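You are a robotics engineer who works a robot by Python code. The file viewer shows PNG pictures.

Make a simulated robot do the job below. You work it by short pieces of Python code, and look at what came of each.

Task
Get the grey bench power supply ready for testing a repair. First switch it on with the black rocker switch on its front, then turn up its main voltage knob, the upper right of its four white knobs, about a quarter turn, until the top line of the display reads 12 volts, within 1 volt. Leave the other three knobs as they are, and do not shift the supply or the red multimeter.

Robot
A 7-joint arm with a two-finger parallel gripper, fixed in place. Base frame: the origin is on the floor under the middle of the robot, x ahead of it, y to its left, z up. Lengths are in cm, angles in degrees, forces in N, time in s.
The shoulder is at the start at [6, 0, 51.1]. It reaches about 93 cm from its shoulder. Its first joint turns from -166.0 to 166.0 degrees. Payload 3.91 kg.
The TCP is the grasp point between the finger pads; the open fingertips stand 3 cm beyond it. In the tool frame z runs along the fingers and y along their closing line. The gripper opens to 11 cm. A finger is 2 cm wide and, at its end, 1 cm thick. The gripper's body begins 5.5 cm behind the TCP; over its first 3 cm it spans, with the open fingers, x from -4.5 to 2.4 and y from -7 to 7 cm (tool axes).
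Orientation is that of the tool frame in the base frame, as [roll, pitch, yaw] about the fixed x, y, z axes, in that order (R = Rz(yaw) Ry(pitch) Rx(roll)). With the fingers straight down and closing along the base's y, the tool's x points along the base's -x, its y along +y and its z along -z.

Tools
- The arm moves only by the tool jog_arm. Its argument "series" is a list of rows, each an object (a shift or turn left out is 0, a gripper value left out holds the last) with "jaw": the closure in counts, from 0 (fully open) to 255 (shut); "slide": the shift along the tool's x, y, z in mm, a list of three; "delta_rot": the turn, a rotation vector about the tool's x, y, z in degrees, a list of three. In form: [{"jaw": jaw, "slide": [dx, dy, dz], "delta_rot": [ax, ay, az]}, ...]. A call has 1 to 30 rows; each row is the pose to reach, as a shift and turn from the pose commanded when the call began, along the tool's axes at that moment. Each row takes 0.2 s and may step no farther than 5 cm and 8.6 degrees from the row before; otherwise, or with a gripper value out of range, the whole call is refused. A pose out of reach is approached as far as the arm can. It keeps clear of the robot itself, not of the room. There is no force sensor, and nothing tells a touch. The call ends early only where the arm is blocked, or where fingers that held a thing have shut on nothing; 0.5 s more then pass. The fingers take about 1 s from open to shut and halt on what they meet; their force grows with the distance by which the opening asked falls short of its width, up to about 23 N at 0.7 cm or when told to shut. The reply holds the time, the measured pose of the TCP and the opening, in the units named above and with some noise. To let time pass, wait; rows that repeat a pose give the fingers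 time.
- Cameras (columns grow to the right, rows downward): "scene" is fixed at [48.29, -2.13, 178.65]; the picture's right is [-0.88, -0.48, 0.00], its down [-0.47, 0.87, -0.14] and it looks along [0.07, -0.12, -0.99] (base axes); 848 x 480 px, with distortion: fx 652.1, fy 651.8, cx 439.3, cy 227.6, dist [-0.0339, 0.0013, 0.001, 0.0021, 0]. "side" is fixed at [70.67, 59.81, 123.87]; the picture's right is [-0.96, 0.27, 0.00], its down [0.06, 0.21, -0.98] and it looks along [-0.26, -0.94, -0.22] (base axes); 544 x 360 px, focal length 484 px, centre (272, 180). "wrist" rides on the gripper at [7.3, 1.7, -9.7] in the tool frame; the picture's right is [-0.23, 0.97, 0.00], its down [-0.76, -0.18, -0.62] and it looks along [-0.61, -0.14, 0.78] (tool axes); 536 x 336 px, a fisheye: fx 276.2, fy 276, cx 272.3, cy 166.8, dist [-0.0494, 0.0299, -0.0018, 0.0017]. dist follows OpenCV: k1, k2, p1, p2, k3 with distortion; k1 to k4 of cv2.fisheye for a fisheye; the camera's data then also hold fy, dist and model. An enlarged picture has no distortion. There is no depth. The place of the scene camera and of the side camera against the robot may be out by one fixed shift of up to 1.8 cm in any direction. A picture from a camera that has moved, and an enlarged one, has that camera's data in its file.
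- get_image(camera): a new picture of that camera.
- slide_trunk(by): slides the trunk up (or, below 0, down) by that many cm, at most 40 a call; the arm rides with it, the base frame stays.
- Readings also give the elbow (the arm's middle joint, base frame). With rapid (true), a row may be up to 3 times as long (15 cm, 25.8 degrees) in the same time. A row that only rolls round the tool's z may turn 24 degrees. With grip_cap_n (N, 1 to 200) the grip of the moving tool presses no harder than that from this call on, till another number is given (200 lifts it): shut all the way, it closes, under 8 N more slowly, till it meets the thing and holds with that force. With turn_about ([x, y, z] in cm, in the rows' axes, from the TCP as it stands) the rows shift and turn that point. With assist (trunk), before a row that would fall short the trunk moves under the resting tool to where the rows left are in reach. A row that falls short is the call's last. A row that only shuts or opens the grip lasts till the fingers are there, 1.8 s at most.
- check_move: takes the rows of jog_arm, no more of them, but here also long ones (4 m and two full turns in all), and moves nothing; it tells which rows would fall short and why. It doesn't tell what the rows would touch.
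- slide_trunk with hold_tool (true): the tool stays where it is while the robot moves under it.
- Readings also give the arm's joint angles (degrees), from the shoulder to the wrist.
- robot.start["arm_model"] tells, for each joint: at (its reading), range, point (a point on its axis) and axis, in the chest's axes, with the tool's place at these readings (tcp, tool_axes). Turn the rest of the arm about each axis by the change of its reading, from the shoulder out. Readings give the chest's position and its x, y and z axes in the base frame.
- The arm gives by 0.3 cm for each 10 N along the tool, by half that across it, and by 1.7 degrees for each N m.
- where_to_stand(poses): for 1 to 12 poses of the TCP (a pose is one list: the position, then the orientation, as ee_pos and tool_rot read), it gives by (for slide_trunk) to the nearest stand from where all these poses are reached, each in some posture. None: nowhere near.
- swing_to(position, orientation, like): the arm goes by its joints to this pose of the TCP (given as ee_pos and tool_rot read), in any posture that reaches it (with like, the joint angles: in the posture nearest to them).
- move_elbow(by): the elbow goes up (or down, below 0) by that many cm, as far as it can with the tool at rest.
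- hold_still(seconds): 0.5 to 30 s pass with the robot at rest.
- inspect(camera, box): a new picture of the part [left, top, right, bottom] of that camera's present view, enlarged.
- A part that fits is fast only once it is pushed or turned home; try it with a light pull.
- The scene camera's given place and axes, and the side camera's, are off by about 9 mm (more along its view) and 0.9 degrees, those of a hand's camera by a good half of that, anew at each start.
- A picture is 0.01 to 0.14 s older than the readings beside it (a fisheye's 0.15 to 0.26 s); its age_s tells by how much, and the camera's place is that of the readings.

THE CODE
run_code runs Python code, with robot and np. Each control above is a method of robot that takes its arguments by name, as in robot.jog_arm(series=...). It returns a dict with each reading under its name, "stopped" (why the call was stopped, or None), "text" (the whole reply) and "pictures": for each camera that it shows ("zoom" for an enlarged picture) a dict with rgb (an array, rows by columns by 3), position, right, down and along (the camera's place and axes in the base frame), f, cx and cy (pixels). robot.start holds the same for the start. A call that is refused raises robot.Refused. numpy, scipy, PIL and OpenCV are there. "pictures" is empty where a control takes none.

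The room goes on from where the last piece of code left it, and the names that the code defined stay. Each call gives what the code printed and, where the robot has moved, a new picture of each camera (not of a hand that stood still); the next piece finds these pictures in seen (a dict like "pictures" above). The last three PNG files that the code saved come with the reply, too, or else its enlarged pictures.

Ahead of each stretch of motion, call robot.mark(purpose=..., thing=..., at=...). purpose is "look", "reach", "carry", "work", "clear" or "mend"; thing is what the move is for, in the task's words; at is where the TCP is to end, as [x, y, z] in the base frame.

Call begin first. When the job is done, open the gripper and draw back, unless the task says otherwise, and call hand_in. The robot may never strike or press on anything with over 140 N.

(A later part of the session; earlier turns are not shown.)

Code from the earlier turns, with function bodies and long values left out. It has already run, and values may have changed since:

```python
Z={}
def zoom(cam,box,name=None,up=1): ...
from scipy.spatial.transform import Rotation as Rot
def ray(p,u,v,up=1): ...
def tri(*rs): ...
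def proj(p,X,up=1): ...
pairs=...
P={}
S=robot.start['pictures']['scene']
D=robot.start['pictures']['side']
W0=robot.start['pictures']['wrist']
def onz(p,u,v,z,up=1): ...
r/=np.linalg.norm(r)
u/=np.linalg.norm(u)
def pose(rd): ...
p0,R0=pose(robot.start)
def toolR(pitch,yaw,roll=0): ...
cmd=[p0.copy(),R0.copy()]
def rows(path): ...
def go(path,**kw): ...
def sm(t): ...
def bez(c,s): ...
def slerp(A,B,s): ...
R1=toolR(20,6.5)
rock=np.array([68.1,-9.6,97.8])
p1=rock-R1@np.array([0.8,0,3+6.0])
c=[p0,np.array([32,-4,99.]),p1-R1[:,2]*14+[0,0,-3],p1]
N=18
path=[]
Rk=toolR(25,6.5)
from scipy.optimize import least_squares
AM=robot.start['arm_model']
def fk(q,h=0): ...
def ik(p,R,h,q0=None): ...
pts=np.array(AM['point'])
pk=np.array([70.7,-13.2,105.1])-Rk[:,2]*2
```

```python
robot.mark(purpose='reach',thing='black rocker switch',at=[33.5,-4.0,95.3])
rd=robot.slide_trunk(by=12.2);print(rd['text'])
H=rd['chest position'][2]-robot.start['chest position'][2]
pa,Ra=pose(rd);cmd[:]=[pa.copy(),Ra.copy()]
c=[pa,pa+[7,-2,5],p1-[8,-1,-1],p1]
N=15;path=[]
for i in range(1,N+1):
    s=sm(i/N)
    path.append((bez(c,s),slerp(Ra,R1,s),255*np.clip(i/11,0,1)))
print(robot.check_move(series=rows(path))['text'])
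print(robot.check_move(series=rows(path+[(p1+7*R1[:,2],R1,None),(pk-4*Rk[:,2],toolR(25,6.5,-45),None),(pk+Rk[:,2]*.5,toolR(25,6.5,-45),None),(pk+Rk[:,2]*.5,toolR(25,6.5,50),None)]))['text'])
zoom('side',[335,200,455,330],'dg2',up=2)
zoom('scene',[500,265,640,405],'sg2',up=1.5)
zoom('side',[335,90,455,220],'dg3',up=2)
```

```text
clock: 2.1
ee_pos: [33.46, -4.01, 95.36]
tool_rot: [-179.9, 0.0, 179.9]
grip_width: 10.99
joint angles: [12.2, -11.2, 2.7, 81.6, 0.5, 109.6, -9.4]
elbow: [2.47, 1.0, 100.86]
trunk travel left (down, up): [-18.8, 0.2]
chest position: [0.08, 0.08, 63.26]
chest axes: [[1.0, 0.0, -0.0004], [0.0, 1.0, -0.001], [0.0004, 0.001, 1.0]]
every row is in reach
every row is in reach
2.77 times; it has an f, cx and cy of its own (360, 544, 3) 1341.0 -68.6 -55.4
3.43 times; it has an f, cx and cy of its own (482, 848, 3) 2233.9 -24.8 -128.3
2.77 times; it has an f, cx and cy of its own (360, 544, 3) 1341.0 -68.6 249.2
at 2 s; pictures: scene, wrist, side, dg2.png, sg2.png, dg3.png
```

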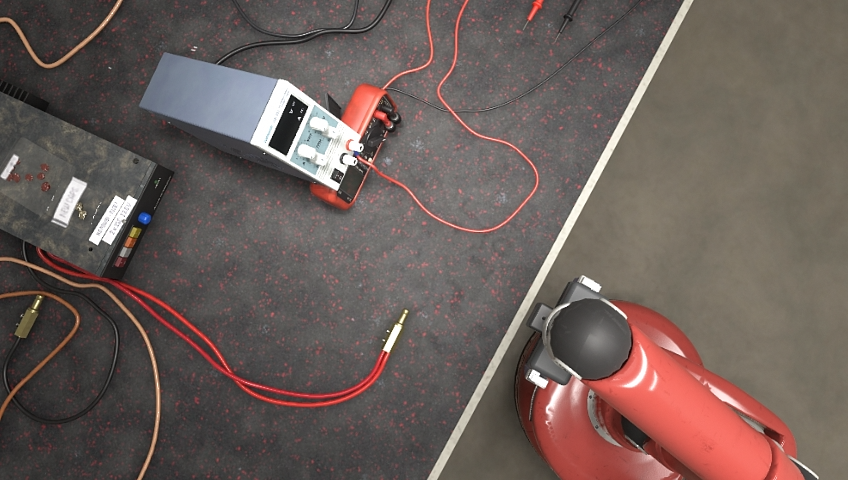

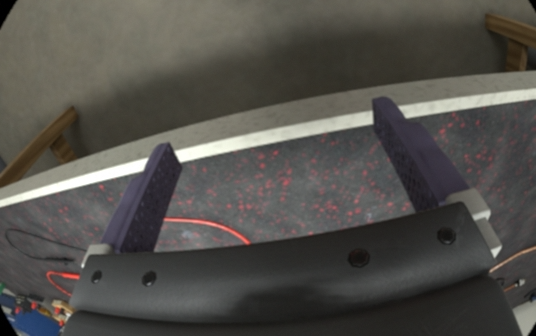

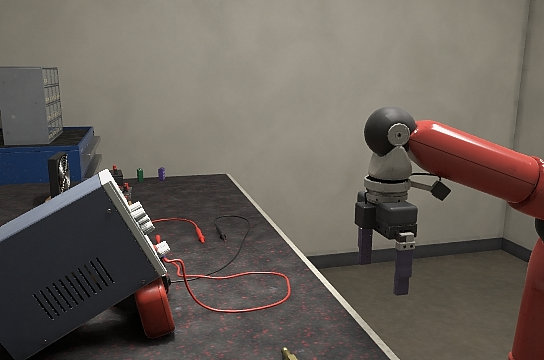

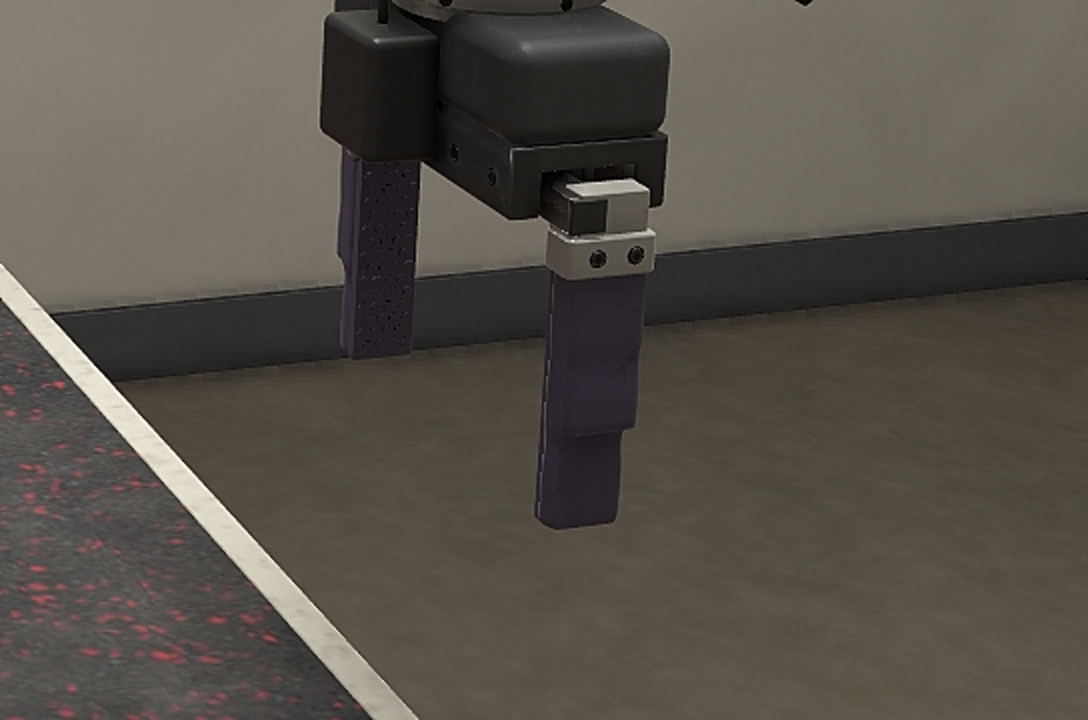

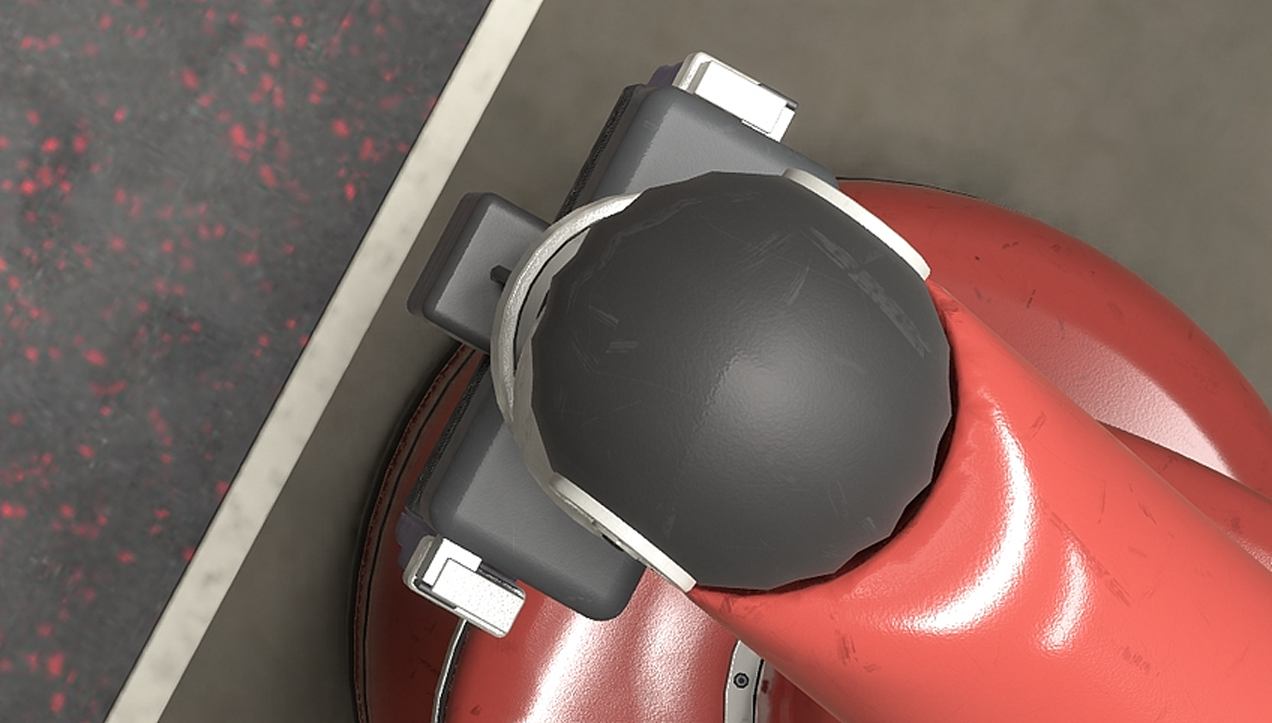

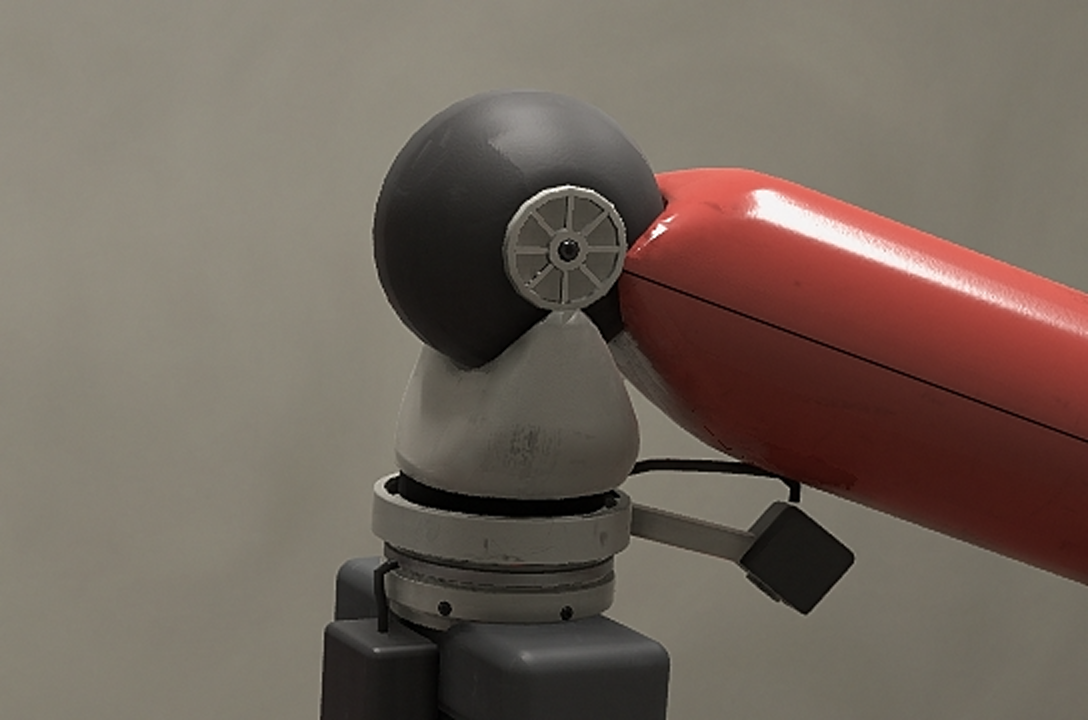

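```python
Wa=seen['wrist']
for p,R,j in path: print(p,'tip',p+R@[1,0,3],'cam',p+R@[10,1.7,-9.7])
robot.mark(purpose='reach',thing='black rocker switch',at=p1.tolist())
rdb=go(path);pb,Rb=pose(rdb)
zoom('side',[130,195,250,285],'db',up=2)
zoom('scene',[300,120,430,220],'sb',up=1.5)
zoom('wrist',[170,60,370,260],'wb',up=2)
```

```text
[33.73  -4.087 95.55 ] tip [32.776 -4.089 92.535] cam [ 23.581  -2.374 105.092]
[34.511 -4.312 96.069] tip [33.691 -4.31  93.015] cam [ 23.949  -2.66  105.162]
[35.781 -4.679 96.831] tip [35.169 -4.669 93.728] cam [ 24.619  -3.122 105.195]
[37.516 -5.181 97.736] tip [37.176 -5.158 94.592] cam [ 25.658  -3.746 105.104]
[39.674 -5.801 98.689] tip [39.657 -5.762 95.527] cam [ 27.112  -4.51  104.815]
[42.178 -6.51  99.602] tip [42.518 -6.449 96.458] cam [ 28.994  -5.376 104.277]
[ 44.921  -7.264 100.403] tip [45.632 -7.177 97.323] cam [ 31.261  -6.29  103.477]
[ 47.766  -8.015 101.042] tip [48.845 -7.897 98.072] cam [ 33.824  -7.196 102.439]
[ 50.566  -8.711 101.494] tip [51.991 -8.561 98.675] cam [ 36.55   -8.036 101.22 ]
[ 53.179  -9.311 101.758] tip [54.912 -9.129 99.119] cam [39.277 -8.761 99.907]
[ 55.479  -9.79  101.857] tip [57.47  -9.576 99.41 ] cam [41.835 -9.342 98.598]
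[ 57.368 -10.137 101.836] tip [59.563 -9.897 99.573] cam [44.056 -9.768 97.404]
[ 58.779 -10.363 101.753] tip [ 61.12  -10.102  99.643] cam [ 45.795 -10.049  96.432]
[ 59.662 -10.487 101.667] tip [ 62.092 -10.211  99.663] cam [ 46.922 -10.206  95.784]
[ 59.969 -10.526 101.63 ] tip [ 62.43  -10.246  99.664] cam [ 47.322 -10.256  95.551]
clock: 6.2
ee_pos: [60.08, -10.85, 101.73]
tool_rot: [-179.9, 69.6, -173.5]
grip_width: 0.01
joint angles: [12.2, -0.7, -8.0, 83.3, 43.0, 38.0, -46.2]
elbow: [9.18, -1.08, 100.63]
joints allow a turn about the tool's z of: [220.0, -120.0]
trunk travel left (down, up): [-18.8, 0.2]
chest position: [0.13, 0.06, 63.27]
chest axes: [[1.0, 0.0, -0.0012], [0.0, 1.0, -0.0006], [0.0012, 0.0006, 1.0]] None
cmd [ 59.969 -10.526 101.63 ] [-180.    70.  -173.5]
4.00 times; it has an f, cx and cy of its own (360, 544, 3) 1937.0 600.0 -60.0
4.79 times; it has an f, cx and cy of its own (482, 848, 3) 3124.8 781.6 518.1
2.39 times; it has an f, cx and cy of its own (536, 536, 3) 659.8 274.6 288.0
at 6 s; pictures: scene, wrist, side, db.png, sb.png, wb.png
```

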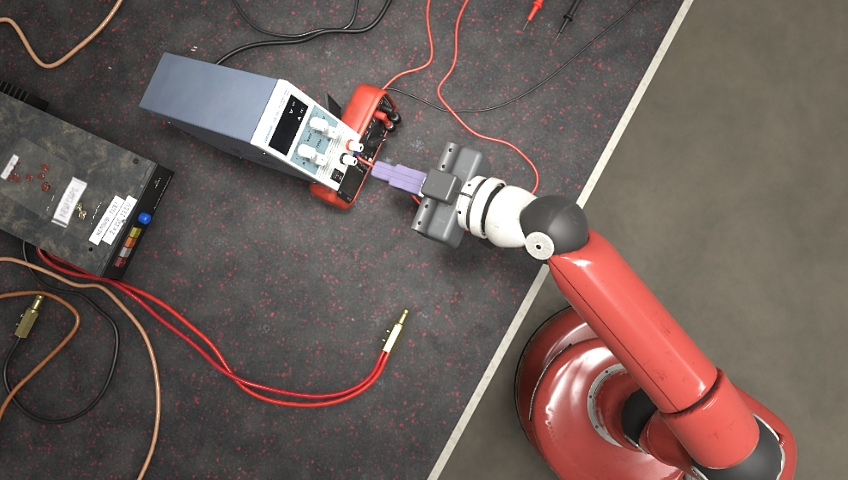

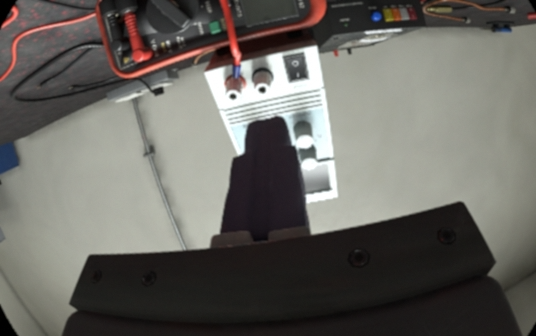

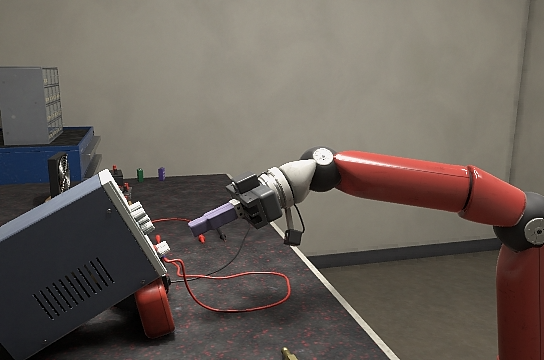

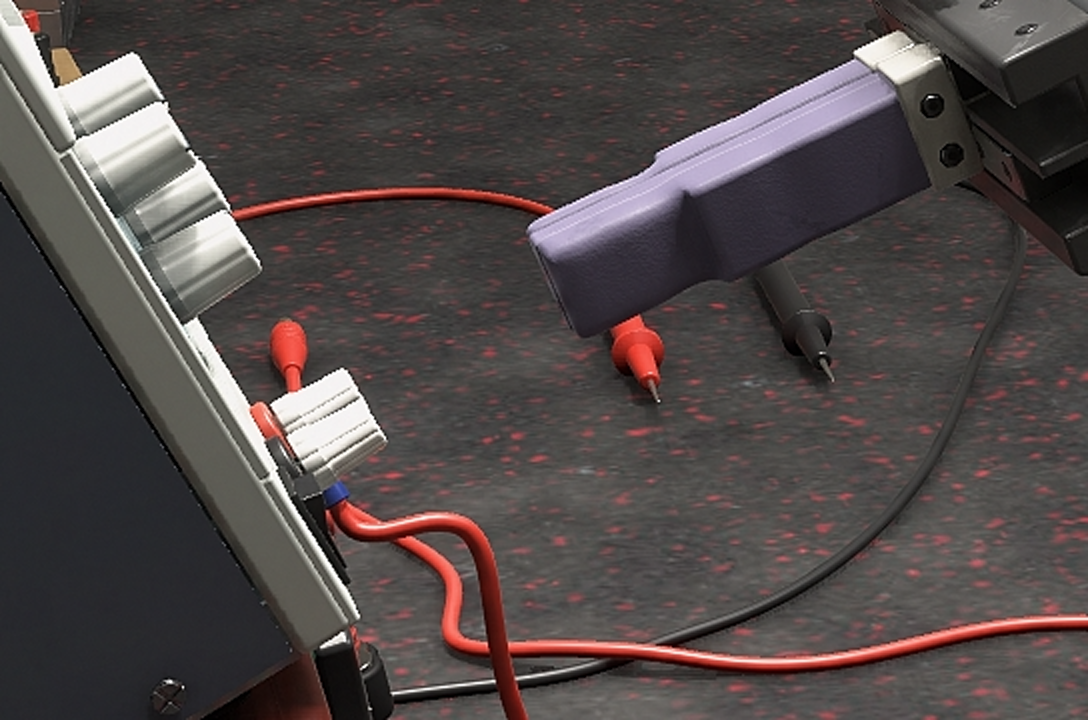

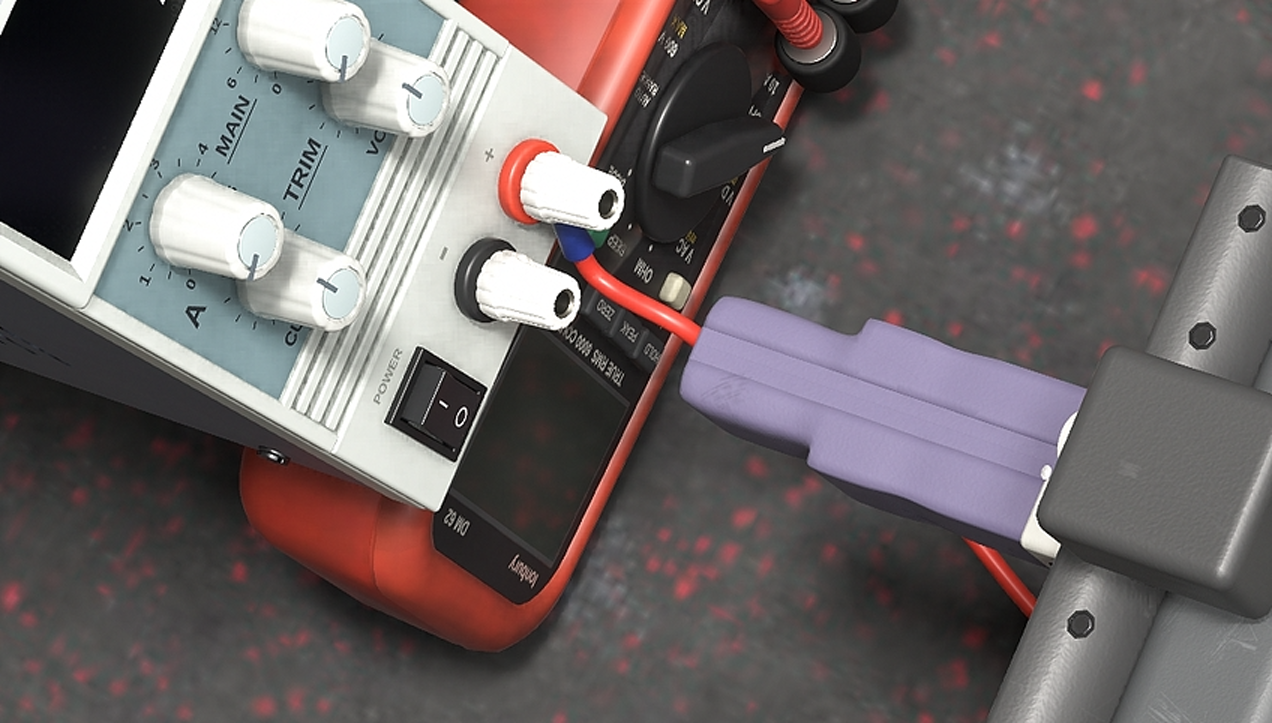

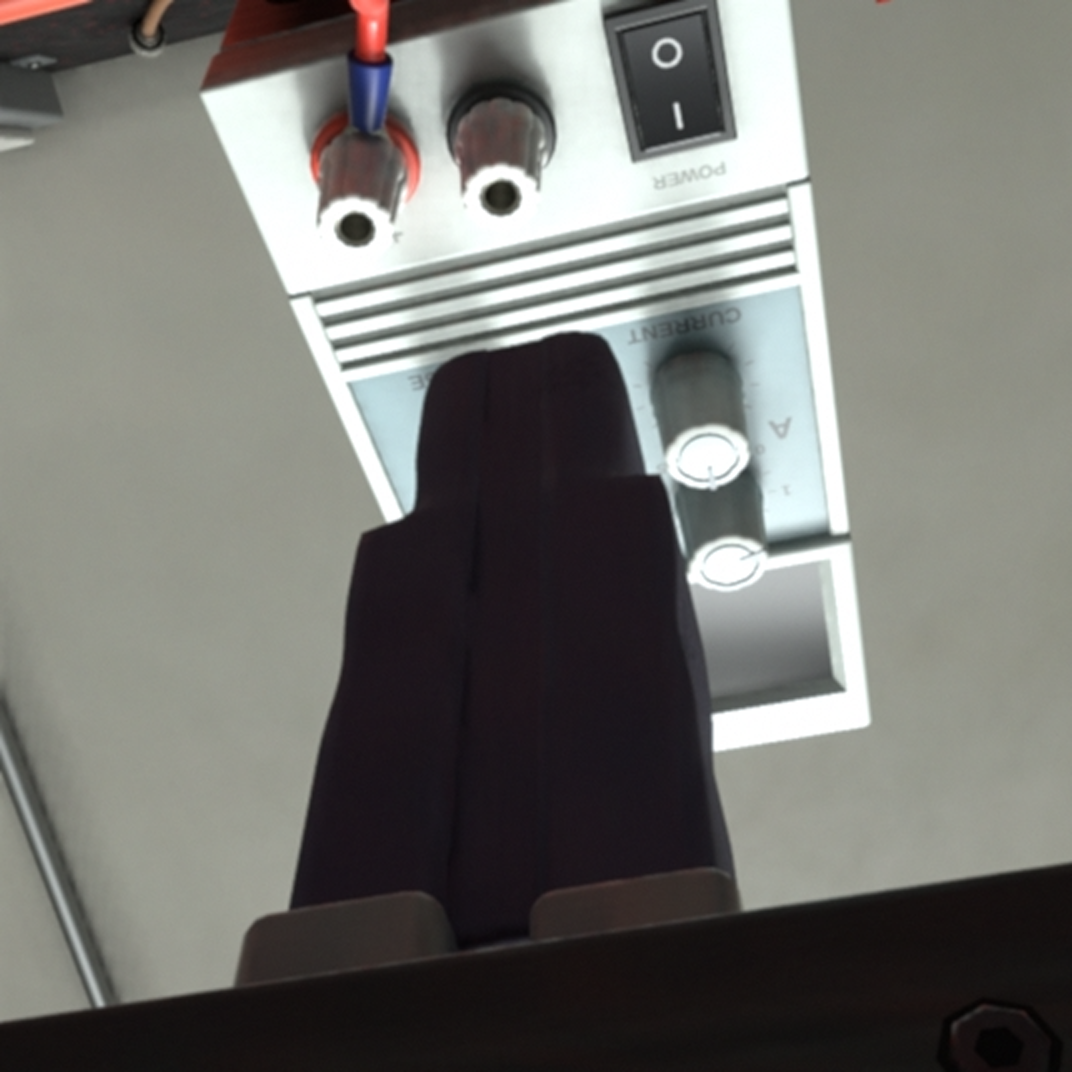

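```python
Wb=seen['wrist']
zoom('side',[180,200,245,245],'db2',up=2)
zoom('scene',[362,150,432,200],'sb2',up=1.5)
zoom('wrist',[200,35,340,175],'wb2',up=2)
print(robot.get_image(camera='wrist')['text'])
for n in ('wb','wb2'):
    p=Z[n];print(Rb.T@(p['position']-pb),Rb.T@p['right'],Rb.T@p['down'],Rb.T@p['along'])
p=W0;print(R0.T@(p['position']-p0),R0.T@p['right'],R0.T@p['down'],R0.T@p['along'])
```

```text
8.00 times; it has an f, cx and cy of its own (360, 544, 3) 3874.1 748.0 -160.0
9.60 times; it has an f, cx and cy of its own (482, 848, 3) 6260.2 830.8 746.6
3.40 times; it has an f, cx and cy of its own (536, 536, 3) 937.8 277.3 506.4
taken
[ 7.212  2.006 -9.671] [-0.229  0.973 -0.   ] [-0.761 -0.179 -0.624] [-0.608 -0.143  0.781]
[ 7.212  2.006 -9.671] [-0.229  0.973 -0.   ] [-0.761 -0.179 -0.624] [-0.608 -0.143  0.781]
[ 7.113  1.781 -9.783] [-0.226  0.974 -0.   ] [-0.763 -0.177 -0.622] [-0.606 -0.141  0.783]
at 6 s; pictures: db2.png, sb2.png, wb2.png
```

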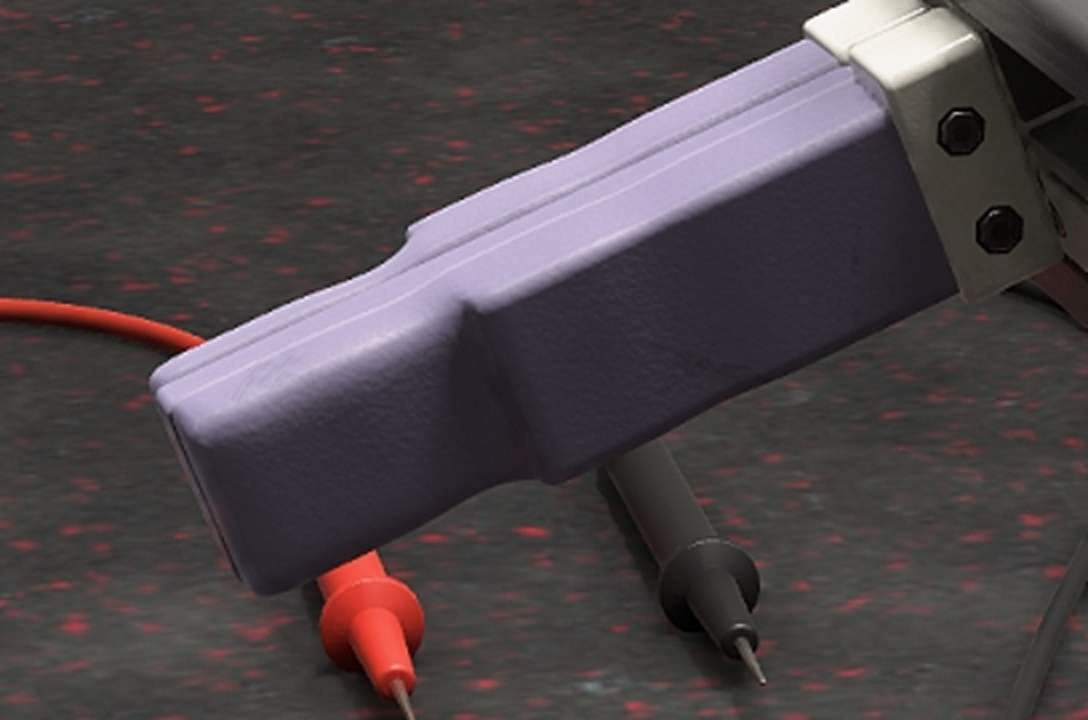

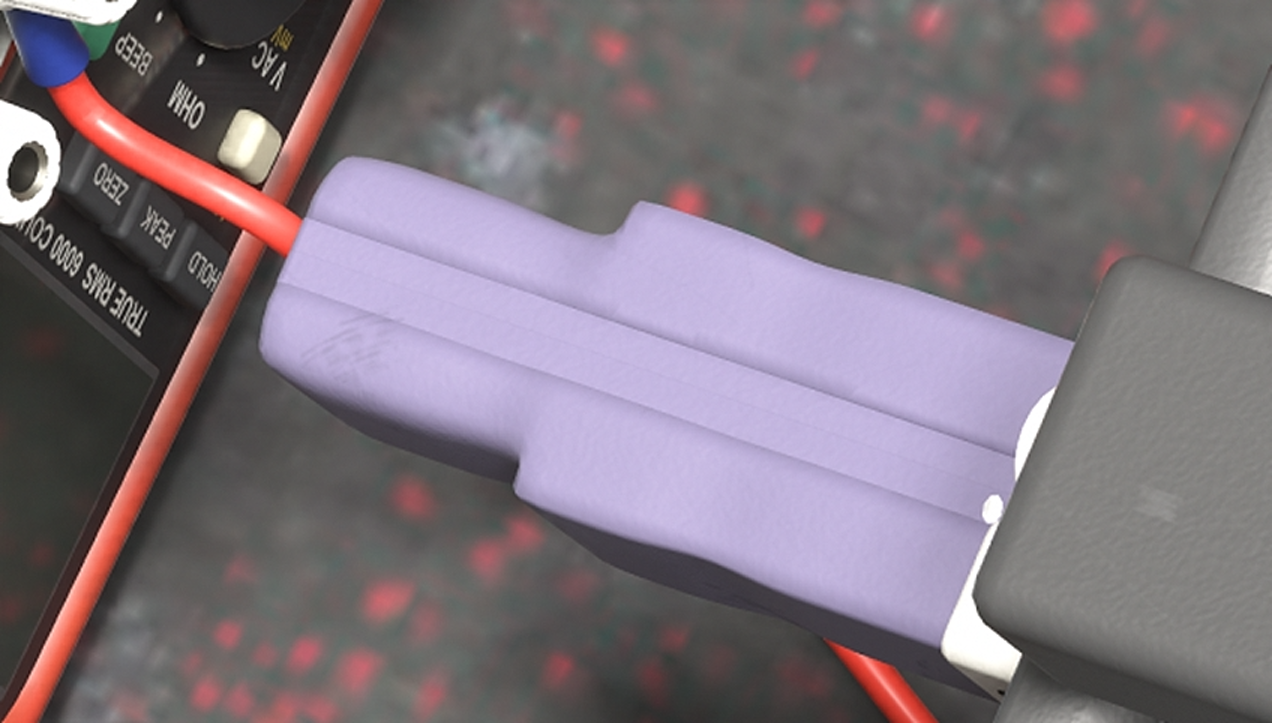

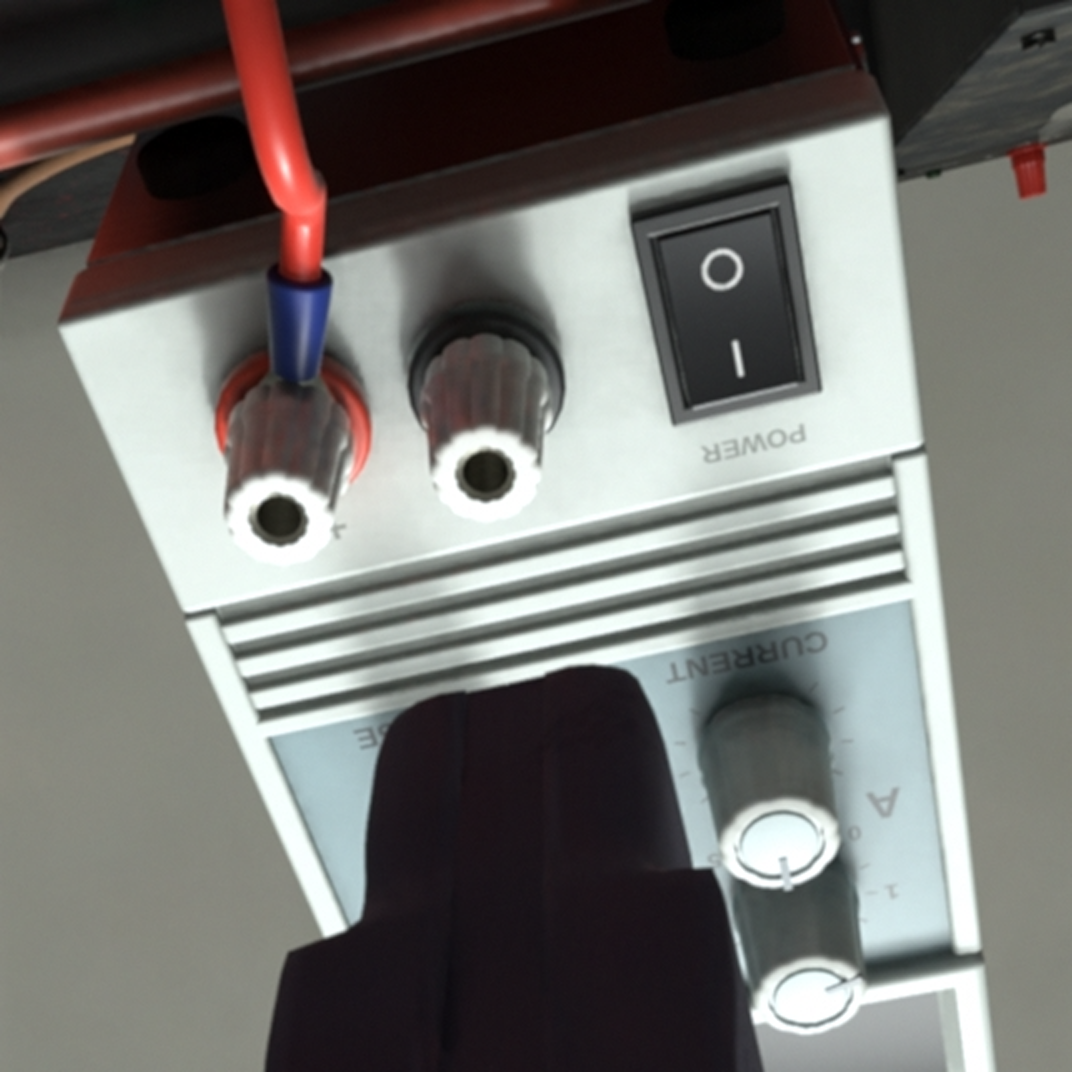

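```python
Z['S']=S;Z['D']=D
poses={'0':(p0,R0,10.99),'a':(pa,Ra,10.99),'b':((pb+p1)/2,Rb,0.0)}
picpose={'wl':'0','wr':'0','wb':'b','wb2':'b'}
Rc0=np.stack([R0.T@W0['right'],R0.T@W0['down'],R0.T@W0['along']],1);Rc0=Rot.from_matrix(Rc0).as_matrix();tc0=np.array([7.3,1.7,-9.7])
# tool observations: pic,u,v,up,pose,kind,sx,sy,sigma(cm)
TO=[('sb2',290,250,1.5,'b','pad',-1,0,.02),('sb2',516,490,1.5,'b','step',-1,1,.04),('sb2',640,201,1.5,'b','step',-1,-1,.04),
('db2',163,402,2,'b','pad',-1,0,.04),('db2',478,312,2,'b','step',-1,1,.04),('db2',408,229,2,'b','step',-1,-1,.04),('db2',555,484,2,'b','step',1,1,.04),
('db2',961,131,2,'b','scr',-1,1,.02),('db2',999,229,2,'b','scr',1,1,.02),
('wb2',506,685,2,'b','pad',1,0,.02),('wb2',714,869,2,'b','step',1,1,.03),('wb2',288,953,2,'b','step',1,-1,.03),
('dg2',353,359,2,'a','pad',-1,-1,.05),('dg2',411,354,2,'a','pad',1,-1,.05),('dg2',535,517,2,'a','pad',-1,1,.06),('dg2',636,427,2,'a','step',1,1,.06),('dg2',598,259,2,'a','scr',-1,1,.04),('dg2',636,255,2,'a','scr',1,1,.04),
('dg',567,506,2,'0','scr',-1,1,.04),('dg',606,501,2,'0','scr',1,1,.04),
('wl',566,326,2,'0','pad',1,-1,.03),('wl',745,637,2,'0','pad',-1,-1,.03),('wl',30,780,2,'0','step',1,-1,.04),('wr',270,408,2,'0','pad',1,1,.03),('wr',272,765,2,'0','pad',-1,1,.06),('wr',875,636,2,'0','step',1,1,.04),
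('sg',713,405,1.5,'0','sph',0,0,.12),('sg2',742,380,1.5,'a','sph',0,0,.12),('dg3',520,236,2,'a','sph',0,0,.12),('S',553,227,1,'b','sph',0,0,.25),('D',321,169,1,'b','sph',0,0,.25)]
# panel observations
PO=[]
for k,v in pairs.items():
    for n,a,b,up in v:
        s=.03 if n.startswith('s') else .08
        if k.startswith('screw'): s=.04
        if k.startswith('cornT') or k=='bezBL': s=.1
        PO.append((n,a,b,up,k,s))
PO+=[('wb2',488,473,2,'neg',.02),('wb2',281,517,2,'pos',.02),('wb2',779,844,2,'Atrim',.02),('wb2',809,995,2,'Amain',.02),('wb2',888,115,2,'cornBL',.05),('wb2',60,324,2,'cornBR',.05),('s1',898,219,1.5,'cornBR',.05),
('wb2',722,269,2,'O',.01),('wb2',738,358,2,'I',.01),('s2',645,560,1.5,'O',.015),('s2',612,537,1.5,'I',.015),
('wb2',820,390,2,'frTL',.02),('wb2',674,423,2,'frTR',.02),('wb2',788,183,2,'frBL',.02),('wb2',635,221,2,'frBR',.02),
('s2',519,574,1.5,'frTL',.03),('s2',581,437,1.5,'frTR',.03),('s2',633,641,1.5,'frBL',.03),('s2',691,506,1.5,'frBR',.03),('d2',664,472,2,'frBL',.04),
('s2',573,573,1.5,'rockTL',.02),('s2',617,475,1.5,'rockTR',.02),('wb2',800,381,2,'rockTL',.03),('wb2',692,406,2,'rockTR',.03),
('wb2',912,600,2,'blueBL',.03),('wb2',271,739,2,'blueBR',.03),('s1',514,553,1.5,'blueBL',.05),('s1',708,109,1.5,'blueBR',.05)]
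def tpt(kind,sx,sy,w,g):
    if kind=='pad': return np.array([sx*g[0],sy*w/2,3])
    if kind=='step': return np.array([sx*g[1],sy*(w/2+g[2]),g[3]])
    if kind=='scr': return np.array([sx*g[4],sy*(w/2+g[5]),g[6]])
    if kind=='sph': return np.array([0,0,g[7]])
g0=np.array([1,1,1.45,0,.55,1.7,-5,-20.5]);gs=np.array([.05,.1,.2,.3,.2,.3,.5,.2])
def ncoord(p,u,v,up):
    o,d=ray(p,u,v,up);M=np.stack([p['right'],p['down'],p['along']],1);c=np.linalg.solve(M,d);return c/np.linalg.norm(c)
def BA(verbose=True):
    names=sorted({o[4] for o in PO});pn=list(poses)
    Rp0=toolR(25,6.5)
    X0=np.array([P.get(k,np.array([68,-12,96.])) for k in names])
    tn=[ncoord(Z[o[0]],*o[1:4]) for o in TO];pnn=[ncoord(Z[o[0]],*o[1:4]) for o in PO]
    RS=Rot.from_matrix(np.stack([S['right'],S['down'],S['along']],1)).as_matrix();RD=Rot.from_matrix(np.stack([D['right'],D['down'],D['along']],1)).as_matrix()
    rv=lambda a:Rot.from_rotvec(np.radians(a)).as_matrix()
    def un(x):
        o={};o['S']=(S['position']+x[0:3]+x[18:21],rv(x[3:6])@RS);o['D']=(D['position']+x[6:9]+x[18:21],rv(x[9:12])@RD)
        o['W']=(tc0+x[12:15],rv(x[15:18])@Rc0);o['g']=g0+x[21:29];o['Rp']=Rp0@rv(x[29:32])
        i=32;o['poses']={}
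        for k in pn: o['poses'][k]=(poses[k][0]+x[i:i+3],rv(x[i+3:i+6])@poses[k][1],poses[k][2]);i+=6
        o['X']=dict(zip(names,X0+x[i:].reshape(-1,3)));return o
    def cam(o,n):
        if n[0] in 'sS': return o['S']
        if n[0] in 'dD': return o['D']
        p,R,_=o['poses'][picpose[n]];return p+R@o['W'][0],R@o['W'][1]
    def res(o,n,c,X):
        t,R=cam(o,n);v=R.T@(X-t);return (v-c*np.linalg.norm(v))
    def f(x):
        o=un(x);r=[]
        for ob,c in zip(TO,tn):
            p,R,w=o['poses'][ob[4]];r.append(res(o,ob[0],c,p+R@tpt(*ob[5:8],w,o['g']))/ob[8])
        for ob,c in zip(PO,pnn): r.append(res(o,ob[0],c,o['X'][ob[4]])/ob[5])
        r+=[x[0:3]/.7,x[3:6]/.6,x[6:9]/.7,x[9:12]/.6,x[12:15]/.35,x[15:18]/.4,x[18:21]/1.,x[21:29]/gs,x[29:32]/5]
        for j in range(len(pn)): r+=[x[32+6*j:35+6*j]/.1,x[35+6*j:38+6*j]/.25]
        L={k:o['Rp'].T@v for k,v in o['X'].items()}
        def eq(a,b,ax,s): r.append(np.array([(L[a][i]-L[b][i])/s for i in ax]))
        for a,b in (('Amain','Vmain'),('Atrim','Vtrim'),('neg','pos'),('cornBL','cornBR'),('frTL','frTR'),('frBL','frBR'),('blueBL','blueBR'),('rockTL','rockTR'),('cornTL','cornTR')): eq(a,b,(0,2),.015)
        for a,b in (('Amain','Atrim'),('Vmain','Vtrim'),('frTL','frBL'),('frTR','frBR')): eq(a,b,(1,2),.015)
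        eq('O','I',(1,),.02);eq('screwT','screwB',(1,),.03);eq('cornBL','blueBL',(2,),.08);eq('cornBL','cornTL',(1,),.1)
        return np.concatenate(r)
    s=least_squares(f,np.zeros(32+6*len(pn)+X0.size),loss='soft_l1',f_scale=1.5)
    o=un(s.x)
    if verbose:
        print('cost',s.cost,'x',s.x[:21],'g',o['g'])
        e=np.linalg.norm(s.fun[:3*(len(TO)+len(PO))].reshape(-1,3),axis=1)
        for ob,ee in zip(TO+PO,e):
            if ee>2: print('res',ob,ee.round(1))
        n=o['Rp'][:,2];print('pitch',np.degrees(np.arcsin(-n[2])),'yaw',np.degrees(np.arctan2(n[1],n[0])),'y',o['Rp'][:,1])
        for k in pn: print(k,o['poses'][k][0],Rot.from_matrix(o['poses'][k][1]).as_euler('xyz',degrees=True))
        p,R,_=o['poses'][pn[-1]]
        for k,v in o['X'].items(): print(k,v,'panel',o['Rp'].T@(v-o['X']['frTL']),'tool',R.T@(v-p))
    return o
B=BA()
```

```text
cost 21.63733364585283 x [-0.695  0.831  0.068  1.417 -0.386  0.377  0.24  -0.242  0.162  0.332  0.332 -0.253 -0.051  0.147  0.49  -0.091  0.326  0.331 -0.798  1.031  0.489] g [  0.974   1.002   1.333   0.064   0.545   1.476  -4.832 -20.32 ]
pitch 25.992635913479525 yaw 6.4402593659886955 y [-0.114  0.993 -0.003]
0 [33.527 -4.04  83.143] [-179.921   -0.049  179.906]
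a [33.5   -4.006 95.352] [-179.785    0.009 -179.998]
b [ 59.973 -10.691 101.65 ] [-179.852   69.551 -173.507]
Amain [ 69.496  -7.977 104.806] panel [-6.602 -1.24  -1.453] tool [-6.369  1.64   8.046]
Atrim [ 68.484  -8.1   102.72 ] panel [-4.281 -1.24  -1.455] tool [-4.059  1.632  7.82 ]
I [67.279 -7.735 97.785] panel [ 0.66  -0.723 -0.332] tool [0.97  2.132 8.459]
O [67.075 -7.761 96.998] panel [ 1.457 -0.722 -0.171] tool [1.778 2.13  8.542]
Vmain [ 69.902 -11.52  104.82 ] panel [-6.604 -4.807 -1.453] tool [-6.384 -1.927  8.054]
Vtrim [ 68.89  -11.646 102.73 ] panel [-4.279 -4.809 -1.454] tool [-4.07  -1.938  7.828]
bezBL [ 71.264  -5.628 105.379] panel [-8.012  0.891  0.112] tool [-7.613  3.779  9.736]
blueBL [ 69.084  -6.166 100.571] panel [-2.713  0.62   0.218] tool [-2.33   3.489  9.33 ]
blueBR [ 69.906 -13.336 100.596] panel [-2.713 -6.597  0.218] tool [-2.355 -3.728  9.345]
cornBL [66.846 -6.139 96.062] panel [2.312 0.918 0.198] tool [2.67  3.768 8.824]
cornBR [ 67.744 -13.953  96.09 ] panel [ 2.311 -6.947  0.2  ] tool [ 2.641 -4.097  8.842]
cornTL [ 73.682  -5.251 110.196] panel [-13.413   0.972   0.199] tool [-12.981   3.881  10.344]
cornTR [ 74.58  -13.098 110.224] panel [-13.413  -6.925   0.197] tool [-13.008  -4.017  10.358]
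frBL [66.91  -7.056 96.426] panel [ 2.005 -0.001  0.003] tool [2.343 2.849 8.661]
frBR [67.072 -8.481 96.432] panel [ 2.006 -1.435  0.002] tool [2.338 1.415 8.663]
frTL [67.78  -6.949 98.23 ] panel [0. 0. 0.] tool [0.347 2.858 8.852]
frTR [67.941 -8.381 98.232] panel [ 0.003 -1.441 -0.001] tool [0.345 1.417 8.854]
neg [ 66.193 -10.264  98.26 ] panel [ 0.839 -3.113 -1.764] tool [ 1.001 -0.261  7.021]
pos [ 66.413 -12.197  98.258] panel [ 0.848 -5.058 -1.762] tool [ 1.002 -2.206  7.026]
rockTL [67.35  -7.203 98.112] panel [ 0.307 -0.204 -0.358] tool [0.617 2.653 8.467]
rockTR [67.466 -8.246 98.114] panel [ 0.31  -1.253 -0.36 ] tool [0.616 1.603 8.466]
screwB [70.216 -5.647 95.157] panel [1.633 1.027 3.654] tool [ 2.329  3.885 12.329]
screwT [ 74.06   -5.166 106.006] panel [-9.816  1.028  2.381] tool [-9.19   3.927 12.168]
at 6 s; pictures: none, as the robot has not moved
```

```python
Rp=B['Rp'];O=B['X']['frTL']
pe,Re,_=B['poses']['b']
edge=pe+Re@[0.97,0,3]
tgt=O+Rp@[0.5,-0.7,-1.2]
dlt=tgt-edge;print(dlt)
ps=cmd[0].copy();p2=ps+dlt
c=[ps,ps+dlt*0.3+Rp[:,1]*0.5,p2-Rp[:,2]*1.5,p2]
N=7
robot.mark(purpose='reach',thing='black rocker switch',at=p2.tolist())
rdc=go([(bez(c,sm(i/N)),R1,None) for i in range(1,N+1)])
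zoom('side',[145,235,210,285],'dc',up=2)
zoom('scene',[320,140,400,195],'sc',up=1.5)
zoom('wrist',[210,60,330,180],'wc',up=2)
def campose(p):
    Rw=Rot.from_matrix(np.stack([p['right'],p['down'],p['along']],1)).as_matrix();R=Rw@Rc0.T
    return p['position']-R@tc0,R
print(campose(Z['wc'])[0],campose(Z['wb'])[0],campose(W0)[0],campose(Wa)[0])
```

```text
[ 4.14   2.627 -1.384]
clock: 7.9
ee_pos: [64.24, -8.02, 100.2]
tool_rot: [179.7, 70.0, -173.9]
grip_width: 0.01
joint angles: [9.6, 3.6, -5.6, 81.1, 40.0, 32.9, -42.3]
elbow: [12.16, -1.48, 100.26]
joints allow a turn about the tool's z of: [210.0, -130.0]
trunk travel left (down, up): [-18.8, 0.2]
chest position: [0.07, -0.01, 63.21]
chest axes: [[1.0, 0.0, -0.0016], [0.0, 1.0, -0.0007], [0.0016, 0.0007, 1.0]] None
cmd [ 64.109  -7.899 100.246] [-180.    70.  -173.5]
7.20 times; it has an f, cx and cy of its own (360, 544, 3) 3486.7 952.4 -396.0
8.70 times; it has an f, cx and cy of its own (482, 848, 3) 5675.2 1115.9 765.4
4.12 times; it has an f, cx and cy of its own (536, 536, 3) 1139.1 278.4 478.8
[ 64.263  -7.786 100.17 ] [ 60.095 -10.565 101.827] [33.697 -3.95  83.193] [33.597 -3.906 95.272]
at 8 s; pictures: scene, wrist, side, dc.png, sc.png, wc.png
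```

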